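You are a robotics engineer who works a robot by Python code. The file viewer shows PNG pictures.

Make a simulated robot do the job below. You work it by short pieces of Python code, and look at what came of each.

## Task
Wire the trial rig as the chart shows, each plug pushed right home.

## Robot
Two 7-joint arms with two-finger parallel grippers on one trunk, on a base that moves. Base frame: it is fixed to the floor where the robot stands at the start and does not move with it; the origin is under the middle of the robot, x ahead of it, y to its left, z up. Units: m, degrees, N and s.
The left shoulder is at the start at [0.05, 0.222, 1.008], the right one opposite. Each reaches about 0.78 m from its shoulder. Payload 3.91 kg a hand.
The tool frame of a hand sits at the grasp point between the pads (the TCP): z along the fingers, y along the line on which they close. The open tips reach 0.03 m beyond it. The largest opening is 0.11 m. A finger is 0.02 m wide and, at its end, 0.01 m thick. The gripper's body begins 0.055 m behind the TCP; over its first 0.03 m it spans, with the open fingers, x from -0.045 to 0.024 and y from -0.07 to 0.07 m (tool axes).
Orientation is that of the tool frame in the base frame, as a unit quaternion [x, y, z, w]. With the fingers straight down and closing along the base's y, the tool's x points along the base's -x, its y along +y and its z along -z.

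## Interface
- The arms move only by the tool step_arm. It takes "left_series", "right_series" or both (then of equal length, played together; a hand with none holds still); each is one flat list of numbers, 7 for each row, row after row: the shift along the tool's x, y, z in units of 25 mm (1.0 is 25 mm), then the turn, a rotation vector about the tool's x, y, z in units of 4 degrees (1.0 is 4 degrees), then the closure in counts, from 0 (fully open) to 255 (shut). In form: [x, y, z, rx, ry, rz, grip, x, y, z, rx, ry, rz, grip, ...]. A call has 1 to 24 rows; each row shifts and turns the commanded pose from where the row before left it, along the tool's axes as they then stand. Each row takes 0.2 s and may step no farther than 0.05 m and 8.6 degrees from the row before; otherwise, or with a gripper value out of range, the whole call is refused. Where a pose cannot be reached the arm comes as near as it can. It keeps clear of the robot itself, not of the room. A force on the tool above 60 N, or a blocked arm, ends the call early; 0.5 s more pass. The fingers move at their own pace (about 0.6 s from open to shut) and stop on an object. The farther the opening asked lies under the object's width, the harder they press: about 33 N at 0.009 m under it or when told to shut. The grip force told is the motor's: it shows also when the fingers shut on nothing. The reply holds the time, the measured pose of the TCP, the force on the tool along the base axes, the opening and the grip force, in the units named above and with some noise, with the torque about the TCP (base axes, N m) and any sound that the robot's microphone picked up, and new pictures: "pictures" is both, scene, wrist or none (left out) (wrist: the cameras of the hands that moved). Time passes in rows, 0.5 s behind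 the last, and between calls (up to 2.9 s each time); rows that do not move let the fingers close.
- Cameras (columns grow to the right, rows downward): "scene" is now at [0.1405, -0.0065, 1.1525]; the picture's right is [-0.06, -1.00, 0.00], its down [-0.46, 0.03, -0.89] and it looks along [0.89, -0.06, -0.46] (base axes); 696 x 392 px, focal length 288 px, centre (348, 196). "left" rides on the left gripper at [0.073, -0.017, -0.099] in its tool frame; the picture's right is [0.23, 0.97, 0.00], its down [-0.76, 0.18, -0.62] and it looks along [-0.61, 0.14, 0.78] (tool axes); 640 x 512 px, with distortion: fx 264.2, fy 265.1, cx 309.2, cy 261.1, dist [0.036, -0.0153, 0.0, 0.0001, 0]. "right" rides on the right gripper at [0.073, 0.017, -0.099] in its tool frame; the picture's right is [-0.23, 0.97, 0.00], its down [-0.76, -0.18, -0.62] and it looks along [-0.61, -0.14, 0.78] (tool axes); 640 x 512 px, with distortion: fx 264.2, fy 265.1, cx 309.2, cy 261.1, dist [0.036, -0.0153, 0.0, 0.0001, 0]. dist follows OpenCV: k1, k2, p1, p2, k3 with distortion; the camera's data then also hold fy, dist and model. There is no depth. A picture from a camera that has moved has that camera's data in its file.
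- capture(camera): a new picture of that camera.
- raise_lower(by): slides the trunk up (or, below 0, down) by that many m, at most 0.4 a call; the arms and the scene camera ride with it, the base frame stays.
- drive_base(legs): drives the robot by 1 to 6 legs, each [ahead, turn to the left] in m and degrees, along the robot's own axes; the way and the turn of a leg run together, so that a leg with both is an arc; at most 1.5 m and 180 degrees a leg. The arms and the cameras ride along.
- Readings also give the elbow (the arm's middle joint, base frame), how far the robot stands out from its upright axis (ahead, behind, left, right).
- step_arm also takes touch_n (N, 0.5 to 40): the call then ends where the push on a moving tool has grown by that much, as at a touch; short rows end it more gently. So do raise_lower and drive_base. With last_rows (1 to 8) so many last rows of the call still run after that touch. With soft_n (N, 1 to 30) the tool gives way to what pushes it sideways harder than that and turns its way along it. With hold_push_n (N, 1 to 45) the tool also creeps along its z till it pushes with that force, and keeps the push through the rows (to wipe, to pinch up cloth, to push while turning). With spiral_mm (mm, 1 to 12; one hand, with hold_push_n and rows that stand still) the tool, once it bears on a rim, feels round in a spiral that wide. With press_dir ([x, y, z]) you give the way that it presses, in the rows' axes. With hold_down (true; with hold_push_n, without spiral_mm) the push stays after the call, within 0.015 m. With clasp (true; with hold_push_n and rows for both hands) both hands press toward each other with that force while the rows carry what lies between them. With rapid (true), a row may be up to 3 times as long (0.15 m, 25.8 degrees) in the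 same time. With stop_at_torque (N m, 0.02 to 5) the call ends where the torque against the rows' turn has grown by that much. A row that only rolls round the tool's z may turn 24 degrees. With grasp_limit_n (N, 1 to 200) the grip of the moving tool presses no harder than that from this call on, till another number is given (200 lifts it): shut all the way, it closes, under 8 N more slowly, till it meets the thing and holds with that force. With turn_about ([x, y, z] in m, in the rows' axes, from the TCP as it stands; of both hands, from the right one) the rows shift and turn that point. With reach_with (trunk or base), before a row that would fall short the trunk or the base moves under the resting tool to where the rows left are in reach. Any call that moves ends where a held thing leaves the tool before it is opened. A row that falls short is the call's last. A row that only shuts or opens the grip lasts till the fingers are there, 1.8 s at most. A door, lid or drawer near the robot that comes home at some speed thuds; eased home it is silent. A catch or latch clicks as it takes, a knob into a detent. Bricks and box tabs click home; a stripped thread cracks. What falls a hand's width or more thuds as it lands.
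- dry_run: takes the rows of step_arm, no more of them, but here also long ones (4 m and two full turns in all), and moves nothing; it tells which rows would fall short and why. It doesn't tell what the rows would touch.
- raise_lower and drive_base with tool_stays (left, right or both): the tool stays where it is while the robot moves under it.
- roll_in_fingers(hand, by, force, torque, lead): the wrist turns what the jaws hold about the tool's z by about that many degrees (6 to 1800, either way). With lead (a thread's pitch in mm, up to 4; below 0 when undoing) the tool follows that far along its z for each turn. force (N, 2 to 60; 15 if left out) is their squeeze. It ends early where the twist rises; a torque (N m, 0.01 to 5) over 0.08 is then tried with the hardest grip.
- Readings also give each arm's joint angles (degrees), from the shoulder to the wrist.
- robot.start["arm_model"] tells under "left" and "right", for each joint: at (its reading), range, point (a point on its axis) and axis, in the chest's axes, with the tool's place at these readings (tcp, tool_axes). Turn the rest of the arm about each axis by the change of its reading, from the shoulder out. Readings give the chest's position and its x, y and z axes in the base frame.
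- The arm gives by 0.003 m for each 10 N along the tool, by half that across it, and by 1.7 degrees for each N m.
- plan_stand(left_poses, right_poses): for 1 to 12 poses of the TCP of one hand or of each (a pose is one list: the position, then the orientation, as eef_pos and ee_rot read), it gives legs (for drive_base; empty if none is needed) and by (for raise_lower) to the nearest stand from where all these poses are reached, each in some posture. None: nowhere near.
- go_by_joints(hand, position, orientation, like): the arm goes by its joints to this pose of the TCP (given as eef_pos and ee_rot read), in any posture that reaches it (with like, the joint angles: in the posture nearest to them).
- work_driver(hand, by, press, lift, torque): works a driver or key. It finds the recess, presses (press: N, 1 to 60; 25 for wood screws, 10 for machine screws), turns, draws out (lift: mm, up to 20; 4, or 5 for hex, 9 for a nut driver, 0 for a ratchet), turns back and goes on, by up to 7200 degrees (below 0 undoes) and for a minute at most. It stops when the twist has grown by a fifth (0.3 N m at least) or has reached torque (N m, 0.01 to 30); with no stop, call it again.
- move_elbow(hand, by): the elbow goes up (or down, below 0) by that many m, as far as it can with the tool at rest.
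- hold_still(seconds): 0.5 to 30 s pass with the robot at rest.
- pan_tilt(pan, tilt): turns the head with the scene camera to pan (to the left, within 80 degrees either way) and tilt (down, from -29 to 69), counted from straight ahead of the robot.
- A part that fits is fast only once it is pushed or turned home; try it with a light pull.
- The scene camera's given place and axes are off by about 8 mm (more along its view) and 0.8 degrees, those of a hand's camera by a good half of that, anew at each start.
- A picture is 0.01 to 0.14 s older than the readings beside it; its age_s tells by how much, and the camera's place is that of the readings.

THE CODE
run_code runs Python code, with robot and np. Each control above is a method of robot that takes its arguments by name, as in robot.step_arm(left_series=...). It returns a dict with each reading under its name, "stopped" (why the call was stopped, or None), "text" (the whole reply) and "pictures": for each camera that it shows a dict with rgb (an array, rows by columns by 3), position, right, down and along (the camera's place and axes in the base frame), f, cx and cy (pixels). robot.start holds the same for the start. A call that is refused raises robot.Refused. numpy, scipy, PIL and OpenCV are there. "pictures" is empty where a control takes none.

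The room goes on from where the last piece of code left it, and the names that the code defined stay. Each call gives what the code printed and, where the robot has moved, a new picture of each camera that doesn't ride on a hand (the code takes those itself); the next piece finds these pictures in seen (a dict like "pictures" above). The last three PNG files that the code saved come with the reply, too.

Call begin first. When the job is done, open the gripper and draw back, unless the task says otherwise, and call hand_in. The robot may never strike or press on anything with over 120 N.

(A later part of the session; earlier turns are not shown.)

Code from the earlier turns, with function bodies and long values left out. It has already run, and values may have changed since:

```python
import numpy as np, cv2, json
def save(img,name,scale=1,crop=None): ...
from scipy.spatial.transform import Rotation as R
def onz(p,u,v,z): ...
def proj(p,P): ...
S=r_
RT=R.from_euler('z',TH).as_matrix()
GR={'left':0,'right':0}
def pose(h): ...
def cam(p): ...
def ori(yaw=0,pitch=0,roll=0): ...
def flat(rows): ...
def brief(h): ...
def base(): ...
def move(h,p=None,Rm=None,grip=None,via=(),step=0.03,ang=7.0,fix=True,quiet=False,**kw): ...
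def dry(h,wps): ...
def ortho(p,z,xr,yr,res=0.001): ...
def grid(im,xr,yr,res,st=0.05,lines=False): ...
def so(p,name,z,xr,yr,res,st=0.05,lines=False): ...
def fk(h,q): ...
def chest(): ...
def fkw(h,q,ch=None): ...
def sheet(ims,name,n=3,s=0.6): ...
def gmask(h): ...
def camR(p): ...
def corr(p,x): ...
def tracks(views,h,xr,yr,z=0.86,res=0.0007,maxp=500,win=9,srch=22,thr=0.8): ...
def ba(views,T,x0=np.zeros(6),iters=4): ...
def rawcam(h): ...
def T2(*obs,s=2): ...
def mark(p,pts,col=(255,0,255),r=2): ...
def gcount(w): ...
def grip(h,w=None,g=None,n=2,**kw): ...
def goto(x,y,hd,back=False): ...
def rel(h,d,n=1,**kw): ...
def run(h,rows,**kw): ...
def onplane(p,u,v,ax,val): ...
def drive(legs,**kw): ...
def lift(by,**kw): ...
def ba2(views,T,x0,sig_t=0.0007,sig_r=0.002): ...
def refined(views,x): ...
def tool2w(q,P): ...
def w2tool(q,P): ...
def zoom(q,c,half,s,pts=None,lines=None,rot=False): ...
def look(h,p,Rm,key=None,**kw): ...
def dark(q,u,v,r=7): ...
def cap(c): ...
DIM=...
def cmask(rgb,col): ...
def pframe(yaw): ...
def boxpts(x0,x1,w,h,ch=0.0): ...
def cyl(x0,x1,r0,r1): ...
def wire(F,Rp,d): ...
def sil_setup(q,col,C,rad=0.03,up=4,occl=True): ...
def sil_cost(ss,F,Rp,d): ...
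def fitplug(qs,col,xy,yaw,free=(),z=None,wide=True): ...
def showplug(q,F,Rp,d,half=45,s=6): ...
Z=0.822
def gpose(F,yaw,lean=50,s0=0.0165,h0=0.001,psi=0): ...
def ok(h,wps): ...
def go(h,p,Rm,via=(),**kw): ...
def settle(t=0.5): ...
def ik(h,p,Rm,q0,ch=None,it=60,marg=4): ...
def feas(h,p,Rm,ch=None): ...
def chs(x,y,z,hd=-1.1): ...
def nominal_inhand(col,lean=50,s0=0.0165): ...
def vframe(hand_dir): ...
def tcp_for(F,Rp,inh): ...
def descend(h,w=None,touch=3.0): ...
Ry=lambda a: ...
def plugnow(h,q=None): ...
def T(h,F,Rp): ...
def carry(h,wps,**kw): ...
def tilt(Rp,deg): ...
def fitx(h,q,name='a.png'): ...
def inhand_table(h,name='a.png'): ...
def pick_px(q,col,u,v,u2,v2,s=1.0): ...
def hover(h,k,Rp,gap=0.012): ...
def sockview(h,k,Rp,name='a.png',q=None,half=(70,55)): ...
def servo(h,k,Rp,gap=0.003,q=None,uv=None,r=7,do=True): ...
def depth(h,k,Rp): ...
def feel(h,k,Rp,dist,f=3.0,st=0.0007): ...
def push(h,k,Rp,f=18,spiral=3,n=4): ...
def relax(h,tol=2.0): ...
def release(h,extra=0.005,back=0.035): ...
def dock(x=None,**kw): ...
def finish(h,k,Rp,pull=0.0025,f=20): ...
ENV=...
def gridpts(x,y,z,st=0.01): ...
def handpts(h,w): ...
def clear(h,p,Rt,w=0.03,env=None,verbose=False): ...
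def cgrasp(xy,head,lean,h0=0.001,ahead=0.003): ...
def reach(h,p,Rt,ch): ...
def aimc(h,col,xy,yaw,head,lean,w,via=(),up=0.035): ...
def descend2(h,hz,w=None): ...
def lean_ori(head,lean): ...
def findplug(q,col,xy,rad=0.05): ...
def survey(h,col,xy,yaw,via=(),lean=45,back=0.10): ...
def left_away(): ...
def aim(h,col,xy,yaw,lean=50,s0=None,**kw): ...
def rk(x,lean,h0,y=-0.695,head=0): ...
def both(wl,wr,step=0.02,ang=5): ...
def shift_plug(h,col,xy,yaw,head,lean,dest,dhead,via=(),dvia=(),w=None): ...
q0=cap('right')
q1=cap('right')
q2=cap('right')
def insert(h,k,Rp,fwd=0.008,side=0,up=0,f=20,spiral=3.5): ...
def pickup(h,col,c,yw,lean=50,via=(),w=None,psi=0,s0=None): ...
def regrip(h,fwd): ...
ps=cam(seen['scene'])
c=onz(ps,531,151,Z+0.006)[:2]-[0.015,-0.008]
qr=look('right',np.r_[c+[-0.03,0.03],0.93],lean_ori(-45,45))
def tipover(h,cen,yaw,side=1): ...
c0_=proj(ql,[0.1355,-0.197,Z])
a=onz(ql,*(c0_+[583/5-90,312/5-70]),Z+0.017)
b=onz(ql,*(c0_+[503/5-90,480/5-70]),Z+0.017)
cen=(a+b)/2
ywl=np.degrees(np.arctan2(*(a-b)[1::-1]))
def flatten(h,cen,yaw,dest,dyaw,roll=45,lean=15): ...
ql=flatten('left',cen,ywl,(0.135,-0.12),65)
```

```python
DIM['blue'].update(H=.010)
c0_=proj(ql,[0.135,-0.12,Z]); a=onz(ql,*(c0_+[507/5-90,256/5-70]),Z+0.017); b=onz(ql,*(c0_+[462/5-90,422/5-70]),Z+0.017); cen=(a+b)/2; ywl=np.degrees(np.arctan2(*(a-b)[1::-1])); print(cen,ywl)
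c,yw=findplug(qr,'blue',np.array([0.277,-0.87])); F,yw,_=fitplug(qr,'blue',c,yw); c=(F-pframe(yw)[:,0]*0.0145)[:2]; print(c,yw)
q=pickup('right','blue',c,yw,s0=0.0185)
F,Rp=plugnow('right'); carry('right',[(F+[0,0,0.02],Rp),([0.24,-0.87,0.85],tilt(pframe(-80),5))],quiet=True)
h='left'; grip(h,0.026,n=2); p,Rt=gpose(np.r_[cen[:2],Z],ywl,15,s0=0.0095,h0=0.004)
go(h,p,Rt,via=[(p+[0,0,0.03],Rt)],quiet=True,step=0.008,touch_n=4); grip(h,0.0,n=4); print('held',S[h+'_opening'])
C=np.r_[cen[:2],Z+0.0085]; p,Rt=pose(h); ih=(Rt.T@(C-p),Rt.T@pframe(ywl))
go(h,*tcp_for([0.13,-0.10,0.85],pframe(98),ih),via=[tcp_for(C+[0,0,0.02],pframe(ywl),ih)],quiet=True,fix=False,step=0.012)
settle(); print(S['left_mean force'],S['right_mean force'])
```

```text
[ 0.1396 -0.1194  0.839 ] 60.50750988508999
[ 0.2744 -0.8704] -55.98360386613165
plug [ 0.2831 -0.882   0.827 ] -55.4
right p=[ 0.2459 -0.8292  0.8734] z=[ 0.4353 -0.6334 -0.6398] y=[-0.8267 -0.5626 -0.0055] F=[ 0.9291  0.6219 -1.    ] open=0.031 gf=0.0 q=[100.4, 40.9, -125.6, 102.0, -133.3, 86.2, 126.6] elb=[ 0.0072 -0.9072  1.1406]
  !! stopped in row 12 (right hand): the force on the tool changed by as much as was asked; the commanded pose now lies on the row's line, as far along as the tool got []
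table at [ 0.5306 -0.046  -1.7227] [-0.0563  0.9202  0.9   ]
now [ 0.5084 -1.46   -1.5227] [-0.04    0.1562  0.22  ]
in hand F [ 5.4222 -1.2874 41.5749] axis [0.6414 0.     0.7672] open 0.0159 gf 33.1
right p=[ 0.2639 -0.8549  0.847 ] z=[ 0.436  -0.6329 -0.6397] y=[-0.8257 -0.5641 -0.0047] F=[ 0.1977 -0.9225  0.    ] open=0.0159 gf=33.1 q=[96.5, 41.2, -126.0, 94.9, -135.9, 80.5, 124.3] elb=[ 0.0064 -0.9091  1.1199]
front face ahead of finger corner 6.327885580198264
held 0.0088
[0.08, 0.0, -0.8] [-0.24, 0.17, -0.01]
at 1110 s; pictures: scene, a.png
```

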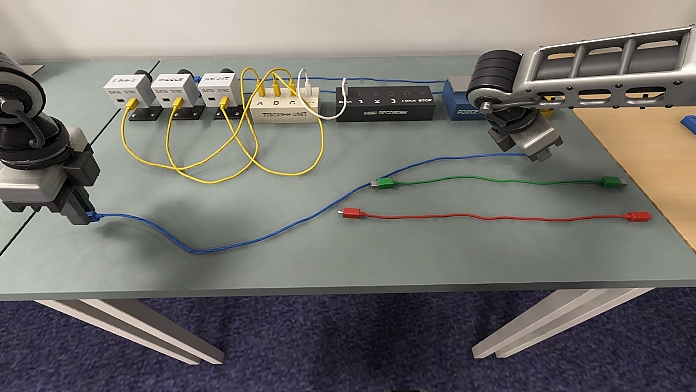

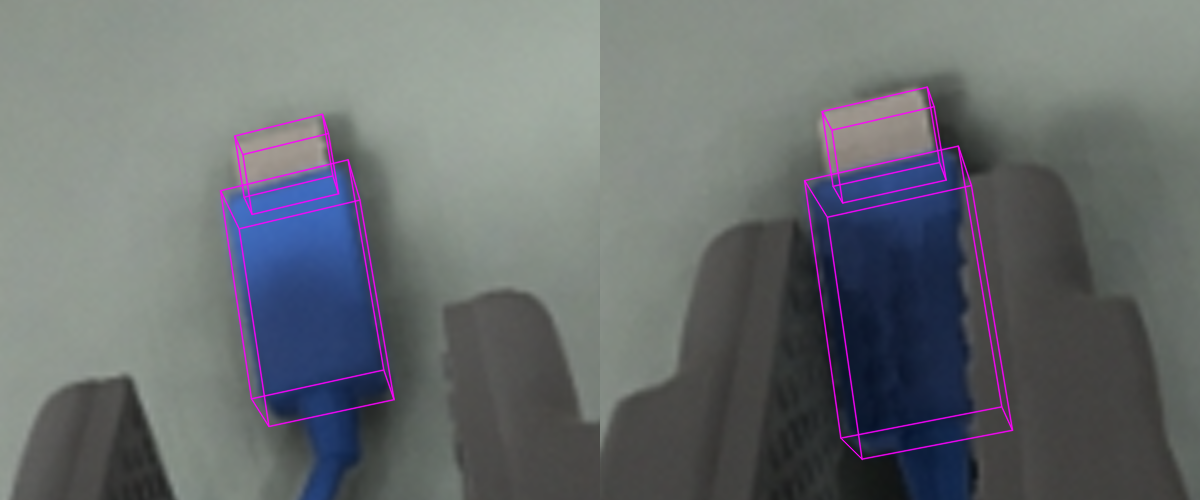

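```python
carry('right',[([0.24,-0.87,0.865],pframe(-82))],quiet=True)
go('left',*tcp_for([0.13,-0.08,0.865],pframe(98),ih),quiet=True,fix=False,step=0.01)
r=rel('left',pframe(98)[:,0]*0.06,n=24,touch_n=2.0); settle(); print(np.array(S['left_mean force'])@RT,np.array(S['right_mean force'])@RT)
p,Rt=pose('left'); print(p+Rt@ih[0])
```

```text
!! stopped in row 22 (left hand): the force on the tool changed by as much as was asked; the commanded pose now lies on the row's line, as far along as the tool got []
[ 0.1908 -1.3608 -0.54  ] [-0.3726  1.491   0.02  ]
[ 0.1231 -0.0323  0.8669]
at 1118 s; pictures: scene
```

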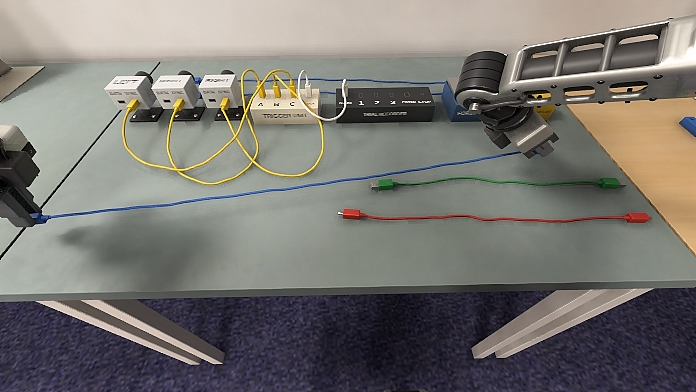

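```python
import inspect
for h in ['left','right']:
    print(h, brief(h))
print(base())
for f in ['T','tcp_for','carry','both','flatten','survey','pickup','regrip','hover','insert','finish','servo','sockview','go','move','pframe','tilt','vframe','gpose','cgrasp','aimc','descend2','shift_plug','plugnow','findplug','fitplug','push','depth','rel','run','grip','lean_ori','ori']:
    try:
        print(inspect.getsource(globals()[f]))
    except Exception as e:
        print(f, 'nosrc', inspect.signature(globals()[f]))
```

```text
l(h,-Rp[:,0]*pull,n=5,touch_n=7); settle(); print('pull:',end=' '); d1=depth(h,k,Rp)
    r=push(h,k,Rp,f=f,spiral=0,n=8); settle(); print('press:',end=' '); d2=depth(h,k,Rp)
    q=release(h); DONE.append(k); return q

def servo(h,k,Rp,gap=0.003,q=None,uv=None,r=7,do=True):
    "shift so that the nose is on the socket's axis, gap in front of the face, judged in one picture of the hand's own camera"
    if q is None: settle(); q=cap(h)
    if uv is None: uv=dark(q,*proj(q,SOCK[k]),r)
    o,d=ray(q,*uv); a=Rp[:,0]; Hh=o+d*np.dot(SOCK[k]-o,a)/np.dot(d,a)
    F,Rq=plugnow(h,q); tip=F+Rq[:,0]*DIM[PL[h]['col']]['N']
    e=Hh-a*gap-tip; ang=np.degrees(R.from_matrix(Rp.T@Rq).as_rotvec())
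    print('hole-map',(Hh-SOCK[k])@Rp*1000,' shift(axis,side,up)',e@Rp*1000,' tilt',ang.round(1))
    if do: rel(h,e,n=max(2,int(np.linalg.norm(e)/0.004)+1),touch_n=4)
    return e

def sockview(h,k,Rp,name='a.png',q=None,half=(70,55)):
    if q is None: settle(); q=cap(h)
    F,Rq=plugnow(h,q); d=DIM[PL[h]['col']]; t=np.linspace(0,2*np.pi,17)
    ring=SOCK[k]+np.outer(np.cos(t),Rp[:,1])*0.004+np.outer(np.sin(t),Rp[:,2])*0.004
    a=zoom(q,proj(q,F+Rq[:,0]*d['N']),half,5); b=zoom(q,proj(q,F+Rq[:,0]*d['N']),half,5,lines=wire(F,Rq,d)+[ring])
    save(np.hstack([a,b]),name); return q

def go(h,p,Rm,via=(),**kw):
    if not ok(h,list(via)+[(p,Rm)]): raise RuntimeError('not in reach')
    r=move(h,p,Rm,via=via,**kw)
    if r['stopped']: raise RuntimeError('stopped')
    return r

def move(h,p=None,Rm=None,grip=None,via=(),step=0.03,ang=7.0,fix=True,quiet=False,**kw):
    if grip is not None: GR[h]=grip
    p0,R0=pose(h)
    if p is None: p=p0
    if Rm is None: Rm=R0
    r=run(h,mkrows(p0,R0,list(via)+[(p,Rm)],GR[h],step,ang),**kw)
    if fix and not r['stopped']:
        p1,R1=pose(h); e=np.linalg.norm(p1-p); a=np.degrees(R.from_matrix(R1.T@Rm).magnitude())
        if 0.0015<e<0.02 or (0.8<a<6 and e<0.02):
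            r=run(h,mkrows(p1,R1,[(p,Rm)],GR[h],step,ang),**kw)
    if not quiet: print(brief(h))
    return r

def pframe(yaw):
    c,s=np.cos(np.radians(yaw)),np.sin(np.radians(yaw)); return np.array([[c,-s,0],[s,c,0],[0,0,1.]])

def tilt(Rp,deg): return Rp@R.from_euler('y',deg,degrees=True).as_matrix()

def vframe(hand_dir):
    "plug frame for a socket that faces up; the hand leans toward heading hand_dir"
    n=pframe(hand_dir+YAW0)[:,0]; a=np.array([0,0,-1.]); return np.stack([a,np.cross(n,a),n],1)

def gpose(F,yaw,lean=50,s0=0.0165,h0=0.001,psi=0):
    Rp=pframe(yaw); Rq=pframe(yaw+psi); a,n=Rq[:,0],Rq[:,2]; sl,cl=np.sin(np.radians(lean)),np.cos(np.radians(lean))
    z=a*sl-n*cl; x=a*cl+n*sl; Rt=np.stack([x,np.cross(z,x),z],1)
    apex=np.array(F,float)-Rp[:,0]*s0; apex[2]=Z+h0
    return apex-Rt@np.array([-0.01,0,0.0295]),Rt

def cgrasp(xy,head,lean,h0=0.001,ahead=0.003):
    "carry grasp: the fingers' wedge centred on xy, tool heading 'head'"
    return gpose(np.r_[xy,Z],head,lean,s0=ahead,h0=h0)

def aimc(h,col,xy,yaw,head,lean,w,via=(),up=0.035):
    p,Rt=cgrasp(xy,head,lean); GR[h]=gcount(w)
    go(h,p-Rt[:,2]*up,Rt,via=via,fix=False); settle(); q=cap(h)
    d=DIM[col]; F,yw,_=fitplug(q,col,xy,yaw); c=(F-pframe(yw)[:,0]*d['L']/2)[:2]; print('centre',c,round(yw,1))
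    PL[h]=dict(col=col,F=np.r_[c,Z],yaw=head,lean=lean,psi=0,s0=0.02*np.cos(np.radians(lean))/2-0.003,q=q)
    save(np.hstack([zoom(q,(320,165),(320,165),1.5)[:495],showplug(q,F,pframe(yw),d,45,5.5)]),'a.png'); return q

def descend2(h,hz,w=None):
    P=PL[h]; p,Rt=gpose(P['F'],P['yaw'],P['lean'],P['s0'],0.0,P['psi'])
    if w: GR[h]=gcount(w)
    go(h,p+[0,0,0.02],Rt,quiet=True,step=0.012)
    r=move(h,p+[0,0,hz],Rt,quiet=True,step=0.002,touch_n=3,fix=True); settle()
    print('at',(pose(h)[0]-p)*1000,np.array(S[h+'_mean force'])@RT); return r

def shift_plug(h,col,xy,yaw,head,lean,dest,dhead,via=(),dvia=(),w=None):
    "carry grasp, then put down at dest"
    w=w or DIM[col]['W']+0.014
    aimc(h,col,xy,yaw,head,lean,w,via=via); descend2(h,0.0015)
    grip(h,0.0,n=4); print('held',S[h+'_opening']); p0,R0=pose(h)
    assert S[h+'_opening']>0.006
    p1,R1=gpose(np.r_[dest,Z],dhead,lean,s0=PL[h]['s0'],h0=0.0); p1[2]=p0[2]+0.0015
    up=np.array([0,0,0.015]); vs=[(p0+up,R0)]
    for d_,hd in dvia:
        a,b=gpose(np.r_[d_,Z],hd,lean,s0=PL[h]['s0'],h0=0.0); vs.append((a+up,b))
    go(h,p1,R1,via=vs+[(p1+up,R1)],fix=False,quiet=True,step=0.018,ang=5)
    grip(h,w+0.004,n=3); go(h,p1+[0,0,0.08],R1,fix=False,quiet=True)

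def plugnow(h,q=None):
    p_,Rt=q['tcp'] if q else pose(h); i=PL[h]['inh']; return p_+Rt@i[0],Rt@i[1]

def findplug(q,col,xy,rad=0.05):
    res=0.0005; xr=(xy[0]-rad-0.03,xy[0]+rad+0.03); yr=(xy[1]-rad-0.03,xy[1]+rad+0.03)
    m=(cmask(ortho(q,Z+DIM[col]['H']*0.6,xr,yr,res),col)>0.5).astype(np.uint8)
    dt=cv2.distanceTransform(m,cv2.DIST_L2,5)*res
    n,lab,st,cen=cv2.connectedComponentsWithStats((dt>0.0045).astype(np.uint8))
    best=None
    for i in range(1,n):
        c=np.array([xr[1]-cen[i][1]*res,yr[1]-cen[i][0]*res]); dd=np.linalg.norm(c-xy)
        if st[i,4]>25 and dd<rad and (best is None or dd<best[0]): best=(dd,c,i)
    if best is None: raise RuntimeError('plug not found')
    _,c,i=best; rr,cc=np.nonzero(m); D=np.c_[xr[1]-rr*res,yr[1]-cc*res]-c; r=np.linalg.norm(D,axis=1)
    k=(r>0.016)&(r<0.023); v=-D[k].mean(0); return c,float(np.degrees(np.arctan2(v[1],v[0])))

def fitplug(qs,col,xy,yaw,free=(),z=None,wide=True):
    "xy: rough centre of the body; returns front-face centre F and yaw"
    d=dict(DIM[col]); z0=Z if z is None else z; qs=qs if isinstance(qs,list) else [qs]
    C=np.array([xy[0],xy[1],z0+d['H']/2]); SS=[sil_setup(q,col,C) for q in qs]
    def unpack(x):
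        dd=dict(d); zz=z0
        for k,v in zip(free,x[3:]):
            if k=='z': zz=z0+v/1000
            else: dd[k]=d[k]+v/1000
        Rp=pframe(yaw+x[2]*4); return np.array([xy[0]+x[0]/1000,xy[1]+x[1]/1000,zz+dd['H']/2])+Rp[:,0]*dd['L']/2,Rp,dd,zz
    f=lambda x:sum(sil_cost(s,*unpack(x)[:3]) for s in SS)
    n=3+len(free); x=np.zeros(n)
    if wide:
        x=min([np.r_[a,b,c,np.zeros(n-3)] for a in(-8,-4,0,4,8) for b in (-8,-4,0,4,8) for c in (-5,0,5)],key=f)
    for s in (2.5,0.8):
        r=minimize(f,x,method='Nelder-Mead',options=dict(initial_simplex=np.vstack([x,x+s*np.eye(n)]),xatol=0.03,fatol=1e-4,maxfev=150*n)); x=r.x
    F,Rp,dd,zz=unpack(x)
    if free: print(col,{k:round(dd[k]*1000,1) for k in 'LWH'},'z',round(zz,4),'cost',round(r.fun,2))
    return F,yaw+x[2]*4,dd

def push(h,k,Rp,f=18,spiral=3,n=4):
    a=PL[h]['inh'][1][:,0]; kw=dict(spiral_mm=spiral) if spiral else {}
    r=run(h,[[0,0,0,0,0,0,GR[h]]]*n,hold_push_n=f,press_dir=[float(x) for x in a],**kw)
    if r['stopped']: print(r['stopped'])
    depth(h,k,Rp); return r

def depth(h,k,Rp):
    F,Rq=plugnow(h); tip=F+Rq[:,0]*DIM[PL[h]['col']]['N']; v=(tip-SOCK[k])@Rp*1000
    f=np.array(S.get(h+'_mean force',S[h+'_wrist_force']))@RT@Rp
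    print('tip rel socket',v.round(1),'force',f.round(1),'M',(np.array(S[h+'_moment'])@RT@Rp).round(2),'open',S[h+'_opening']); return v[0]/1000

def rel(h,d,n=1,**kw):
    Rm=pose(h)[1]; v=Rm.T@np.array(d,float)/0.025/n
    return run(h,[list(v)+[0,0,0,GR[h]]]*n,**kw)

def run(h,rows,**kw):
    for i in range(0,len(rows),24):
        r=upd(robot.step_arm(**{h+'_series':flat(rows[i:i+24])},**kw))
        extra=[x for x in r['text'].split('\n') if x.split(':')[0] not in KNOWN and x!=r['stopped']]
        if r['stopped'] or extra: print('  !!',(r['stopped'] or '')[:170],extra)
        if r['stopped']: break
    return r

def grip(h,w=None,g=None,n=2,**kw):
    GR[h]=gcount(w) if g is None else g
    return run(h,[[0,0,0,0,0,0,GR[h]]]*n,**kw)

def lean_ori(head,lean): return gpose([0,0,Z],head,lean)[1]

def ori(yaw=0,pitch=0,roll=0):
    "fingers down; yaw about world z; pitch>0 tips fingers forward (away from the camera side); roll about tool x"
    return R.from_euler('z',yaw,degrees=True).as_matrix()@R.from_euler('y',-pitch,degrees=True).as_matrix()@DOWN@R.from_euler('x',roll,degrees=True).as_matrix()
at 1118 s; pictures: none, as the robot has not moved
```

```python
for h in ['left','right']:
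    print(h, brief(h))
print(base())
```

```text
left left p=[ 0.1227 -0.0393  0.8951] z=[-0.033   0.253  -0.9669] y=[0.9905 0.1376 0.0022] F=[ 0.4738 -1.3511 -0.5   ] open=0.0088 gf=32.6 q=[105.2, 81.0, -112.8, 105.0, -102.1, 89.9, 123.9] elb=[-0.136   0.0151  1.1184]
right right p=[ 0.2346 -0.8327  0.8878] z=[ 0.1097 -0.7573 -0.6438] y=[-0.9905 -0.1374 -0.0071] F=[ 0.0829  0.7766 -0.5   ] open=0.0158 gf=32.8 q=[97.8, 33.7, -120.4, 88.7, -117.7, 100.4, 137.5] elb=[ 0.0302 -0.8771  1.1343]
(array([-0.2713, -0.4949]), np.float64(-1.6000000000000014), 1.1078)
at 1118 s; pictures: none, as the robot has not moved
```

```python
ql=cap('left'); qr=cap('right')
save(np.hstack([ql['rgb'],qr['rgb']]),'a.png')
```

```text
at 1118 s; pictures: a.png
```

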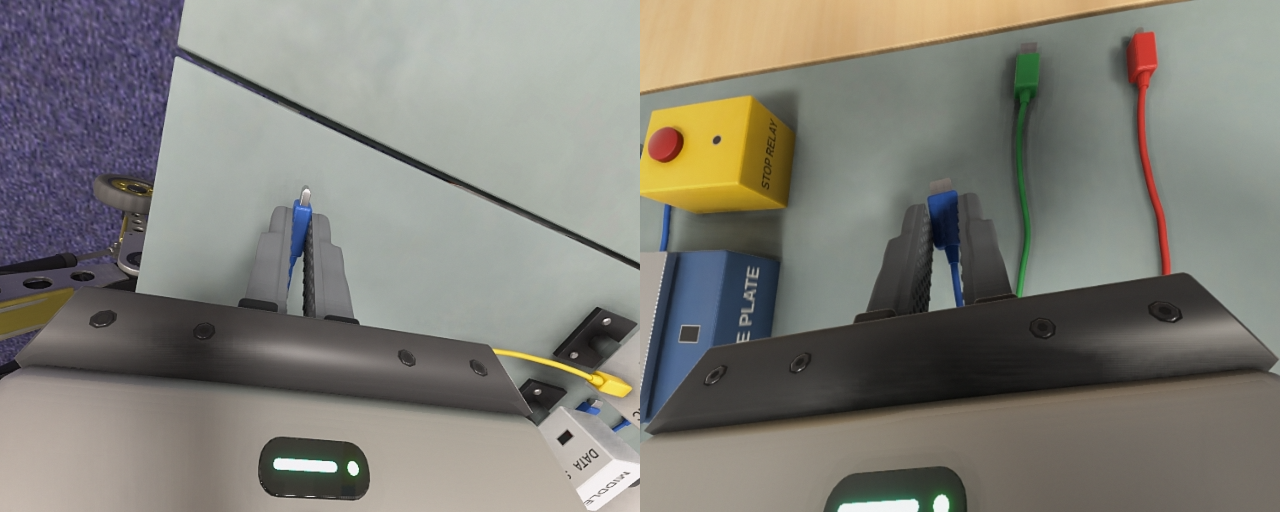

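```python
r=robot.capture(camera='scene'); qs=cam(r['pictures']['scene']); save(qs,'a.png',2)
print(ih)
print(DIM)
print(ENV)
```

```text
(array([-0.0006,  0.0013,  0.029 ]), array([[ 0.9678,  0.0013,  0.2518],
       [ 0.0007, -1.    ,  0.0024],
       [ 0.2518, -0.0022, -0.9678]]))
{'yellow': {'L': 0.026, 'W': 0.012, 'H': 0.012, 'N': 0.014, 'nw': 0.0035, 'nh': 0.0035}, 'white': {'L': 0.026, 'W': 0.012, 'H': 0.012, 'N': 0.014, 'nw': 0.0035, 'nh': 0.0035}, 'red': {'L': 0.027, 'W': 0.013, 'H': 0.013, 'N': 0.0095, 'nw': 0.0055, 'nh': 0.0055}, 'green': {'L': 0.026, 'W': 0.016, 'H': 0.013, 'N': 0.012, 'nw': 0.0117, 'nh': 0.008}, 'blue': {'L': 0.029, 'W': 0.017, 'H': 0.01, 'N': 0.009, 'nw': 0.012, 'nh': 0.0045}}
{'trig': ([0.388, -0.452, 0.822], [0.47, -0.306, 0.862]), 'rec': ([0.384, -0.702, 0.822], [0.467, -0.488, 0.862]), 'plate': ([0.378, -0.852, 0.822], [0.472, -0.742, 0.872]), 'relay': ([0.378, -0.962, 0.822], [0.468, -0.888, 0.866]), 'button': ([0.425, -0.94, 0.822], [0.455, -0.91, 0.878]), 'camL': ([0.41, -0.09, 0.822], [0.49, -0.022, 0.912]), 'camM': ([0.409, -0.185, 0.822], [0.49, -0.116, 0.912]), 'camR': ([0.407, -0.28, 0.822], [0.49, -0.211, 0.912]), 'wall': ([0.695, -2, 0], [0.9, 2, 2])}
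at 1118 s; pictures: a.png
```

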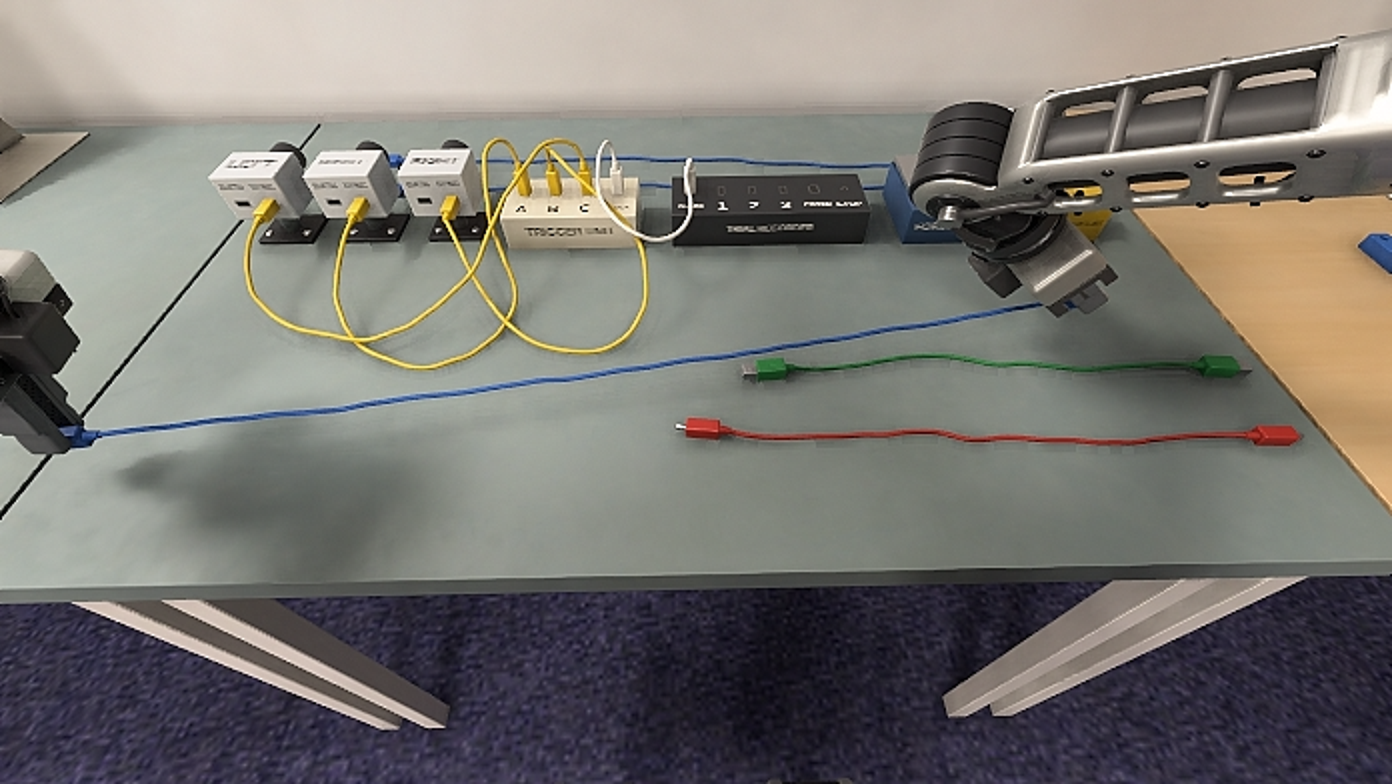

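```python
h='left'; dyaw=98; dest=np.array([0.126,-0.055])
Rr2=pframe(dyaw)@R.from_euler('x',-48,degrees=True).as_matrix()
wps=[tcp_for(np.r_[dest,Z+0.035],pframe(dyaw),ih),tcp_for(np.r_[dest,Z+0.028],Rr2,ih),tcp_for(np.r_[dest,Z+0.0165],Rr2,ih)]
print(clear(h,*wps[-1],0.02,verbose=True))
go(h,*wps[-1],via=wps[:-1],quiet=False,step=0.012,ang=5,fix=False,touch_n=5)
settle(); q0=cap(h)
grip(h,0.017,n=3); settle(); q1=cap(h); p,Rt=pose(h); go(h,p-Rt[:,2]*0.03,Rt,quiet=True,fix=False,step=0.008)
settle(); q2=cap(h)
GR[h]=gcount(0.06); p,Rt=gpose(np.r_[dest,Z],dyaw,35,s0=0,h0=0.07); go(h,p,Rt,quiet=True,fix=False); settle(); q3=cap(h)
C=np.r_[dest,Z+0.008]
save(np.vstack([np.hstack([zoom(q,proj(q,C),(80,60),4) for q in qq]) for qq in ((q0,q1),(q2,q3))]),'a.png')
```

```text
[(0.0102, 'body', 'table'), (0.0652, 'cam', 'table'), (0.0773, 'wrist', 'table')]
DRY: left hand would fall short: row 3 (row 3: joint 3, 5 at its end (1 is at the shoulder); short by 0.012 m and 0.0 degrees; another posture of the arm reaches the last pose; with reach_with the robot looks for a place from which the rows are in reach)
Traceback (most recent call last):
  File "code134", line 5, in <module>
    go(h,*wps[-1],via=wps[:-1],quiet=False,step=0.012,ang=5,fix=False,touch_n=5)
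    ~~^^^^^^^^^^^^^^^^^^^^^^^^^^^^^^^^^^^^^^^^^^^^^^^^^^^^^^^^^^^^^^^^^^^^^^^^^^
  File "code42", line 14, in go
    if not ok(h,list(via)+[(p,Rm)]): raise RuntimeError('not in reach')
                                     ^^^^^^^^^^^^^^^^^^^^^^^^^^^^^^^^^^
RuntimeError: not in reach
at 1118 s; pictures: scene
```

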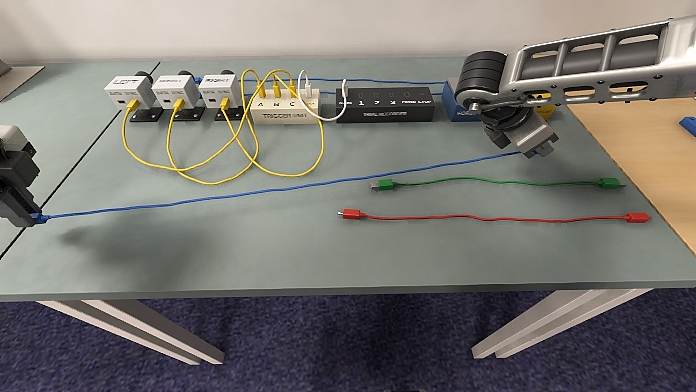

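```python
for dyaw,roll,dest in [(98,-45,[0.126,-0.055]),(98,45,[0.126,-0.055]),(90,-45,[0.15,-0.05]),(110,-45,[0.15,-0.05]),(98,-45,[0.17,-0.05]),(98,-48,[0.19,-0.05])]:
    Rr2=pframe(dyaw)@R.from_euler('x',roll,degrees=True).as_matrix()
    wps=[tcp_for(np.r_[dest,Z+0.035],pframe(dyaw),ih),tcp_for(np.r_[dest,Z+0.028],Rr2,ih),tcp_for(np.r_[dest,Z+0.0165],Rr2,ih)]
    print(dyaw,roll,dest,clear(h,*wps[-1],0.02),dry(h,wps)[:200])
```

```text
98 -45 [0.126, -0.055] (0.0154, 'body', 'table') every row is in reach
98 45 [0.126, -0.055] (0.0177, 'body', 'table') every row is in reach
90 -45 [0.15, -0.05] (0.0154, 'body', 'table') every row is in reach
110 -45 [0.15, -0.05] (0.0154, 'body', 'table') every row is in reach
98 -45 [0.17, -0.05] (0.0154, 'body', 'table') every row is in reach
98 -48 [0.19, -0.05] (0.0102, 'body', 'table') every row is in reach
at 1118 s; pictures: scene
```

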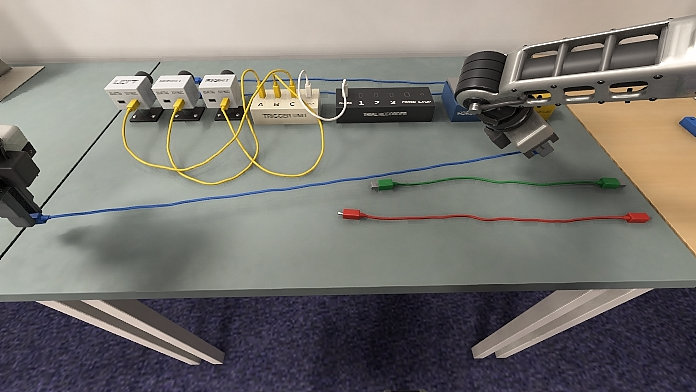

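```python
h='left'; dyaw=96; dest=np.array([0.165,-0.045])
Rr2=pframe(dyaw)@R.from_euler('x',-47,degrees=True).as_matrix()
wps=[tcp_for(np.r_[dest,Z+0.035],pframe(dyaw),ih),tcp_for(np.r_[dest,Z+0.028],Rr2,ih),tcp_for(np.r_[dest,Z+0.0165],Rr2,ih)]
go(h,*wps[-1],via=wps[:-1],quiet=False,step=0.012,ang=5,fix=False)
settle(); q0=cap(h)
grip(h,0.017,n=3); settle(); q1=cap(h); p,Rt=pose(h); go(h,p-Rt[:,2]*0.03,Rt,quiet=True,fix=False,step=0.008)
settle(); q2=cap(h)
GR[h]=gcount(0.06); p,Rt=gpose(np.r_[dest,Z],dyaw,35,s0=0,h0=0.07); go(h,p,Rt,quiet=True,fix=False); settle(); q3=cap(h)
C=np.r_[dest,Z+0.008]
save(np.vstack([np.hstack([zoom(q,proj(q,C),(80,60),4) for q in qq]) for qq in ((q0,q1),(q2,q3))]),'a.png')
```

```text
left p=[ 0.1448 -0.0546  0.8538] z=[ 0.6802  0.3236 -0.6578] y=[0.6746 0.0749 0.7344] F=[0.0022 0.1414 0.2   ] open=0.0088 gf=33.2 q=[90.5, 94.2, -119.5, 125.4, -163.0, 54.0, 168.0] elb=[-0.2087  0.0257  1.0989]
at 1127 s; pictures: scene, a.png
```

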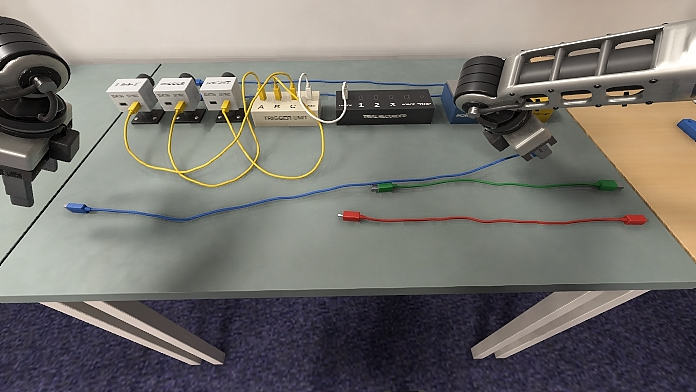

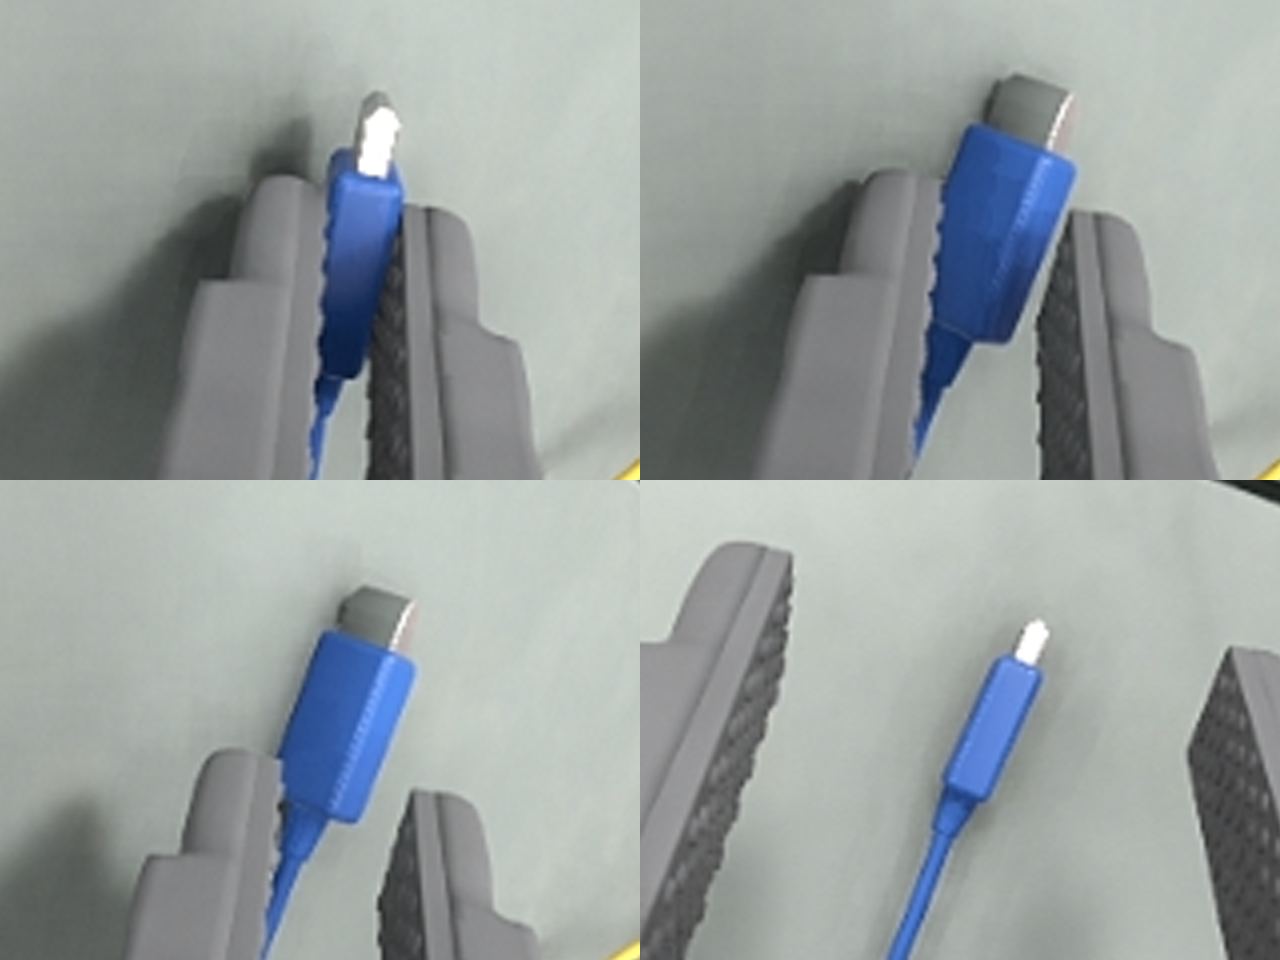

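```python
F0,Rq0=plugnow('right'); print(F0, np.degrees(np.arctan2(Rq0[1,0],Rq0[0,0])))
Rp=pframe(-85)
wps=[(np.array([0.235,-0.855,0.95]),tilt(Rp,-8)),(np.array([0.23,-0.82,1.03]),tilt(Rp,-15)),(np.array([0.225,-0.775,1.11]),tilt(Rp,-22)),(np.array([0.22,-0.72,1.19]),tilt(Rp,-28)),(np.array([0.215,-0.665,1.26]),tilt(Rp,-30))]
print(dry('right',[T('right',*w) for w in wps]))
```

```text
[ 0.2401 -0.868   0.8653] -81.97087221553898
right hand would fall short: row 5 (row 5: joint 3, 6 at its end (1 is at the shoulder); short by 0.045 m and 1.0 degrees; no clear posture reaches the last pose from here; it does with the tool turned by [2.0, -2.0, 15.0] degrees about the base axes; with reach_with the robot looks for a place from which the rows are in reach)
at 1127 s; pictures: scene
```

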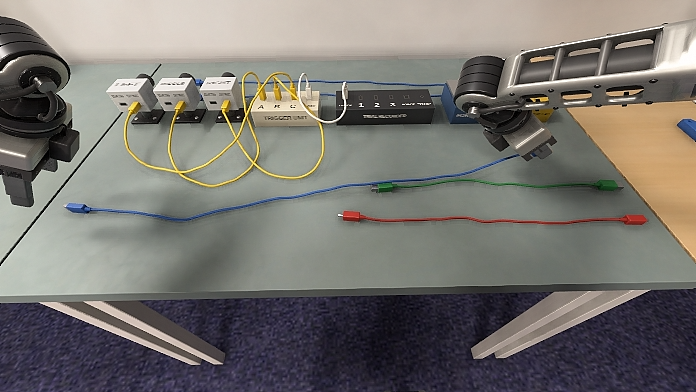

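```python
ims=[]
for w in wps[:4]:
    carry('right',[w],step=0.015,quiet=True); settle(); q=cap('left'); ims.append(zoom(q,proj(q,np.r_[0.17,-0.05,Z]),(80,60),4))
print(brief('right'))
save(np.vstack([np.hstack(ims[:2]),np.hstack(ims[2:])]),'a.png')
```

```text
right p=[ 0.2174 -0.677   1.1931] z=[ 0.0854 -0.9746 -0.2068] y=[-0.9962 -0.0867 -0.0026] F=[ 0.2717 -0.7115  0.    ] open=0.0158 gf=33.0 q=[139.1, -10.2, -144.4, 73.6, -81.1, 115.3, 121.8] elb=[-0.0157 -0.6596  1.3223]
at 1136 s; pictures: scene, a.png
```

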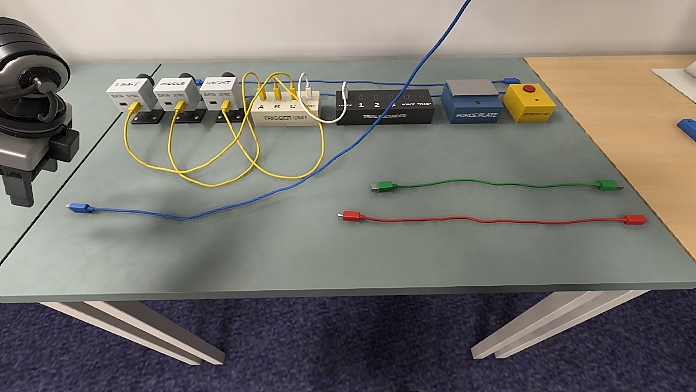

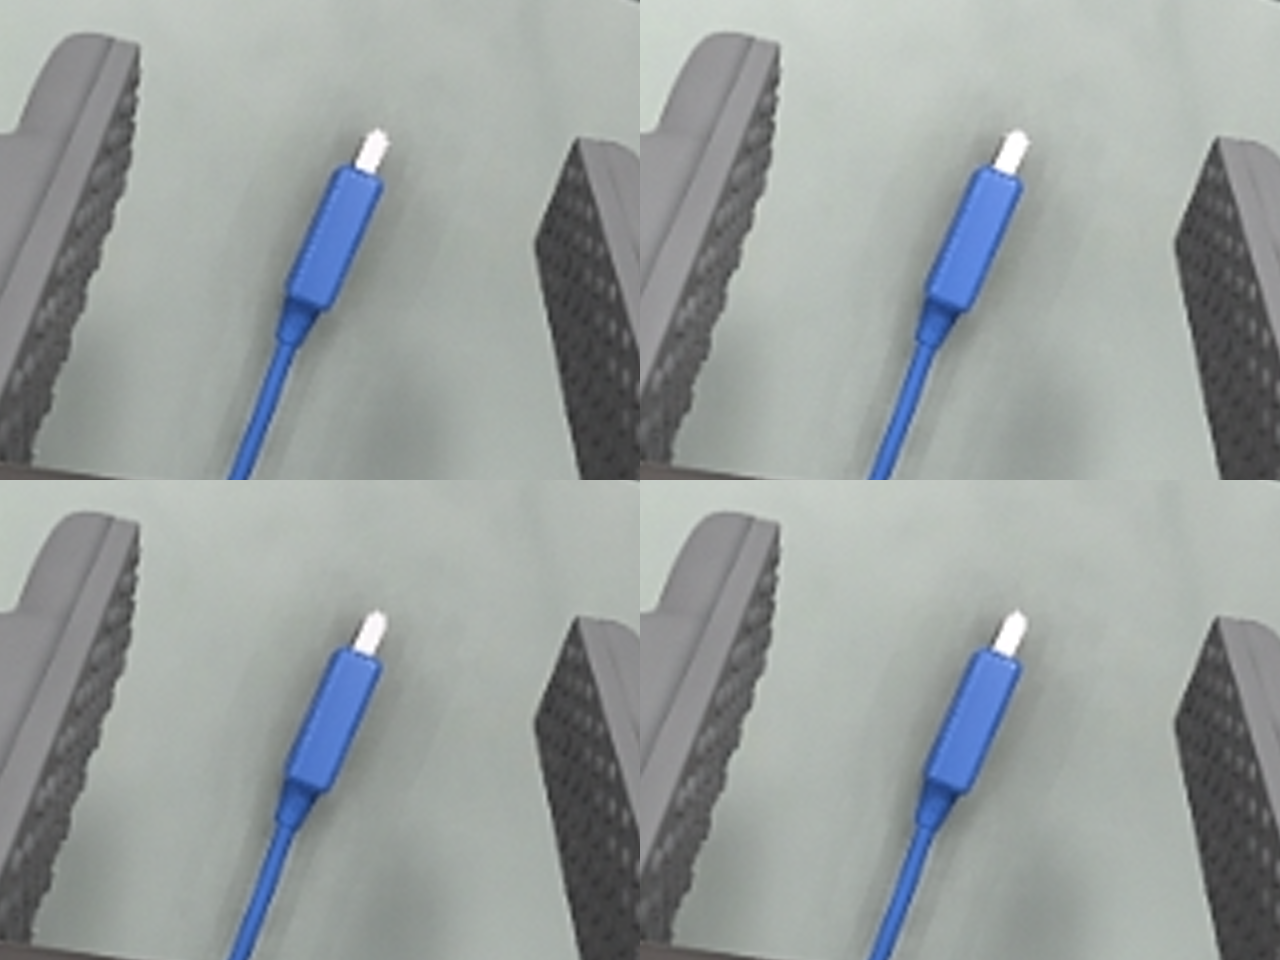

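```python
ims=[]
for z,y in [(1.23,-0.715),(1.26,-0.71),(1.29,-0.705),(1.32,-0.70)]:
    w=(np.array([0.23,y,z]),tilt(pframe(-70),-28))
    carry('right',[w],step=0.012,quiet=True); settle(); q=cap('left'); ims.append(zoom(q,proj(q,np.r_[0.17,-0.07,Z]),(107,80),3))
print(brief('right'))
save(np.vstack([np.hstack(ims[:2]),np.hstack(ims[2:])]),'a.png')
```

```text
right p=[ 0.2152 -0.6602  1.3242] z=[ 0.3419 -0.9187 -0.1977] y=[-0.9374 -0.3482 -0.0031] F=[-0.2717  0.7115 -0.4   ] open=0.0158 gf=33.0 q=[152.6, -7.4, -138.0, 69.9, -89.0, 108.6, 99.7] elb=[-0.0729 -0.673   1.3689]
at 1143 s; pictures: scene, a.png
```

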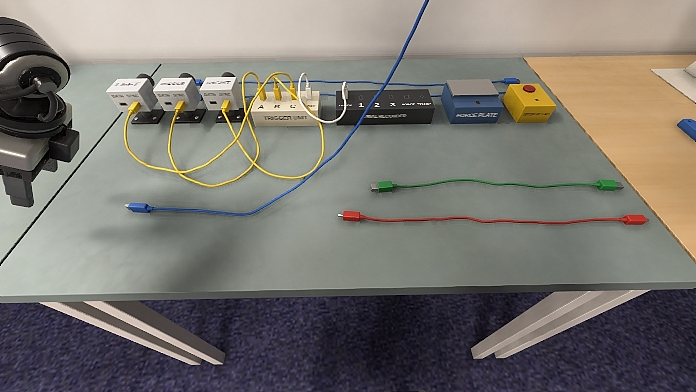

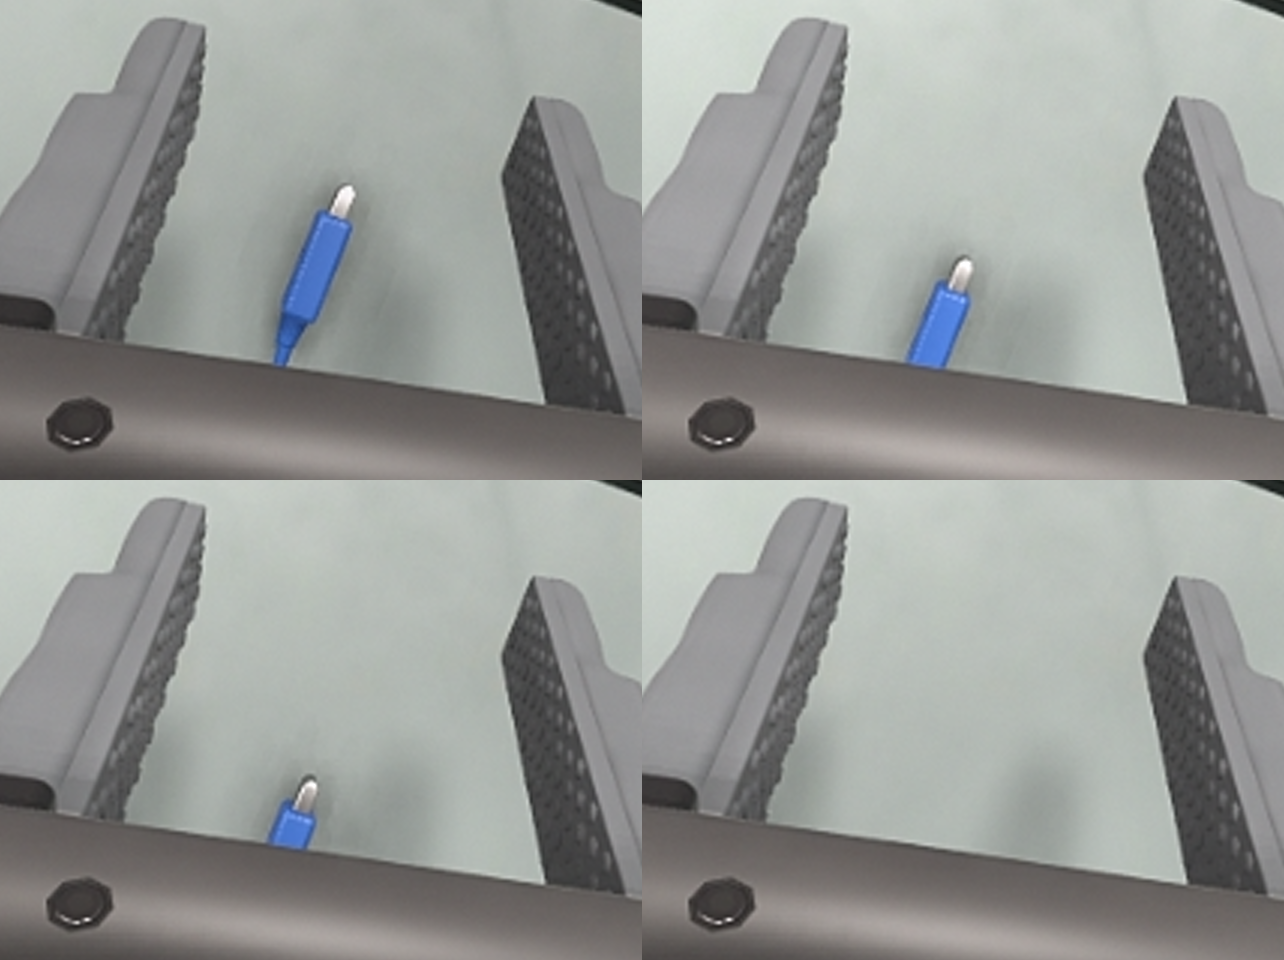

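```python
p,Rt=gpose(np.r_[0.17,-0.15,Z],92,30,s0=0,h0=0.08); go('left',p,Rt,quiet=True,fix=False); settle()
ims=[]; q=cap('left'); ims.append(zoom(q,proj(q,np.r_[0.17,-0.15,Z]),(107,80),3))
for x,z,y in [(0.19,1.335,-0.69),(0.15,1.35,-0.68),(0.11,1.365,-0.67)]:
    w=(np.array([x,y,z]),tilt(pframe(-70),-28))
    if not ok('right',[T('right',*w)]): ims.append(ims[-1]*0); continue
    carry('right',[w],step=0.012,quiet=True); settle(); q=cap('left'); ims.append(zoom(q,proj(q,np.r_[0.17,-0.15,Z]),(107,80),3))
print(brief('right'))
save(np.vstack([np.hstack(ims[:2]),np.hstack(ims[2:])]),'a.png')
```

```text
DRY: right hand would fall short: row 1 (row 1: the arm would meet the robot's body; short by 0.008 m and 0.0 degrees; the last pose is in reach with the trunk moved by -0.05 m; with reach_with the robot looks for a place from which the rows are in reach)
DRY: right hand would fall short: row 1 (row 1: the arm would meet the robot's body; short by 0.053 m and 0.0 degrees; no clear posture reaches the last pose from here; it does with the base -0.1 m ahead and 0.0 to the left; it does with the tool turned by [-12.0, -27.0, 0.0] degrees about the base axes; with reach_with the robot looks for a place from which the rows are in reach)
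right p=[ 0.1745 -0.6493  1.3371] z=[ 0.3379 -0.919  -0.2032] y=[-0.9391 -0.3434 -0.0087] F=[-0.1347  0.4264  0.3   ] open=0.0158 gf=33.1 q=[158.3, -6.6, -134.6, 75.2, -85.9, 112.4, 101.0] elb=[-0.0945 -0.674   1.381 ]
at 1146 s; pictures: scene, a.png
```

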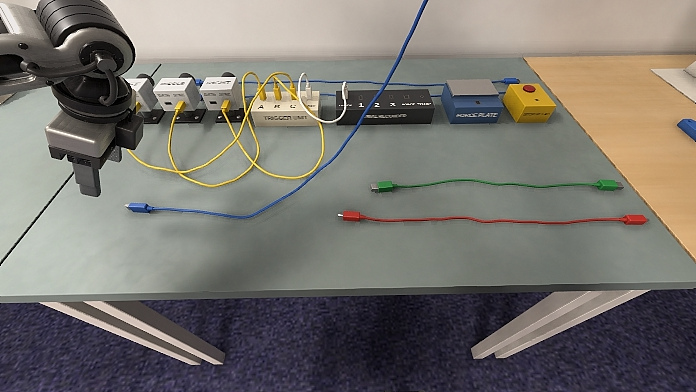

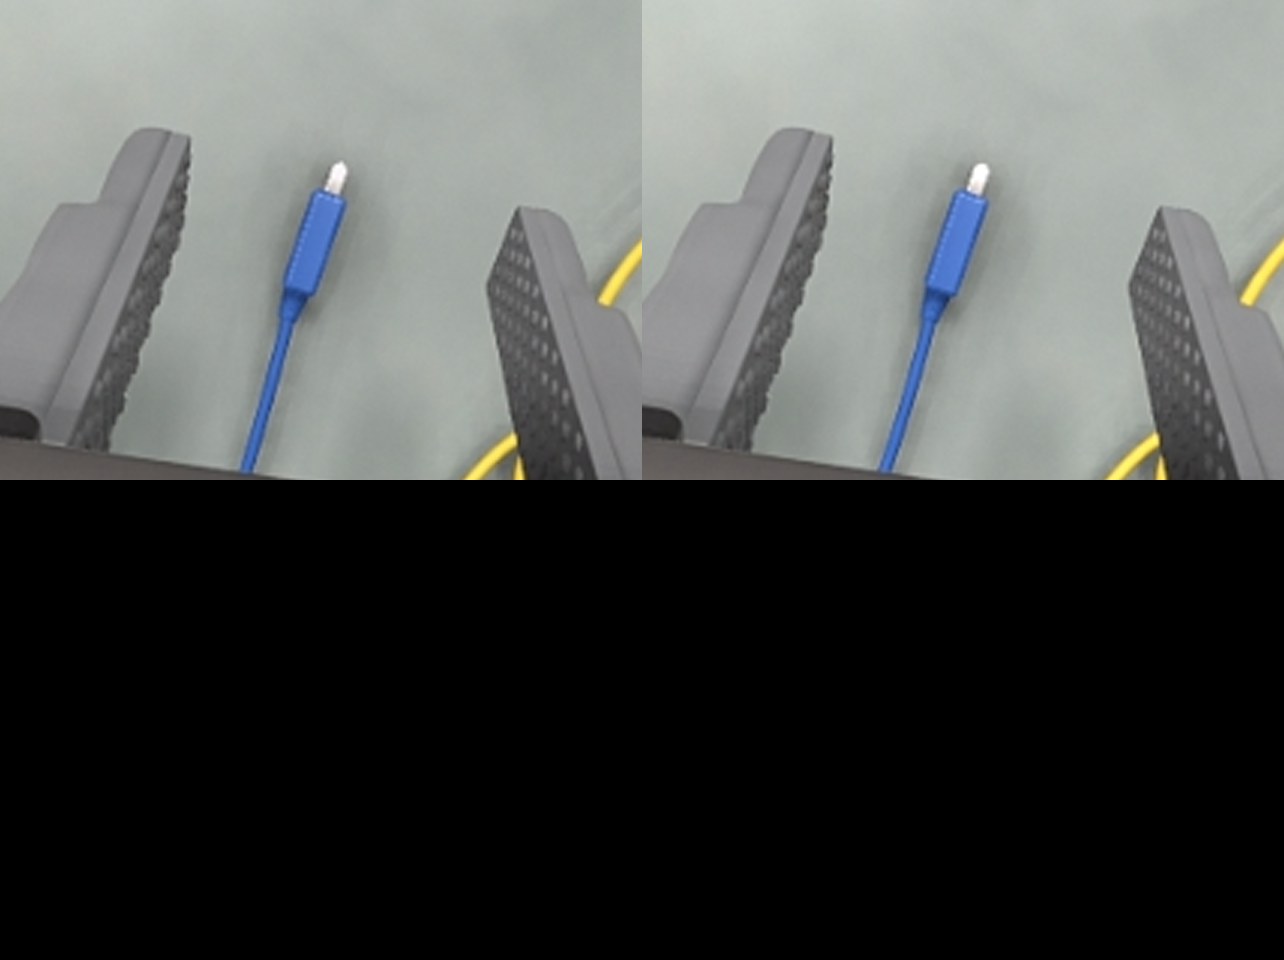

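```python
def edge_fit(q,col,xy,yaw):
    d0=dict(DIM[col]); DIM[col].update(W=d0['H'],H=d0['W'],nw=d0['nh'],nh=d0['nw'])
    try: F,yw,d=fitplug(q,col,xy,yaw); im=showplug(q,F,pframe(yw),d,45,5.5)
    finally: DIM[col].update(d0)
    return (F-pframe(yw)[:,0]*d['L']/2)[:2],yw,im
q=cap('left'); c,yw=findplug(q,'blue',np.array([0.165,-0.14])); print(c,yw)
c,yw,im=edge_fit(q,'blue',c,yw); print(c,yw); save(im,'b.png')
```

```text
[ 0.1676 -0.1521] 82.44544366197
[ 0.1674 -0.1511] 84.26717414938702
at 1146 s; pictures: b.png
```

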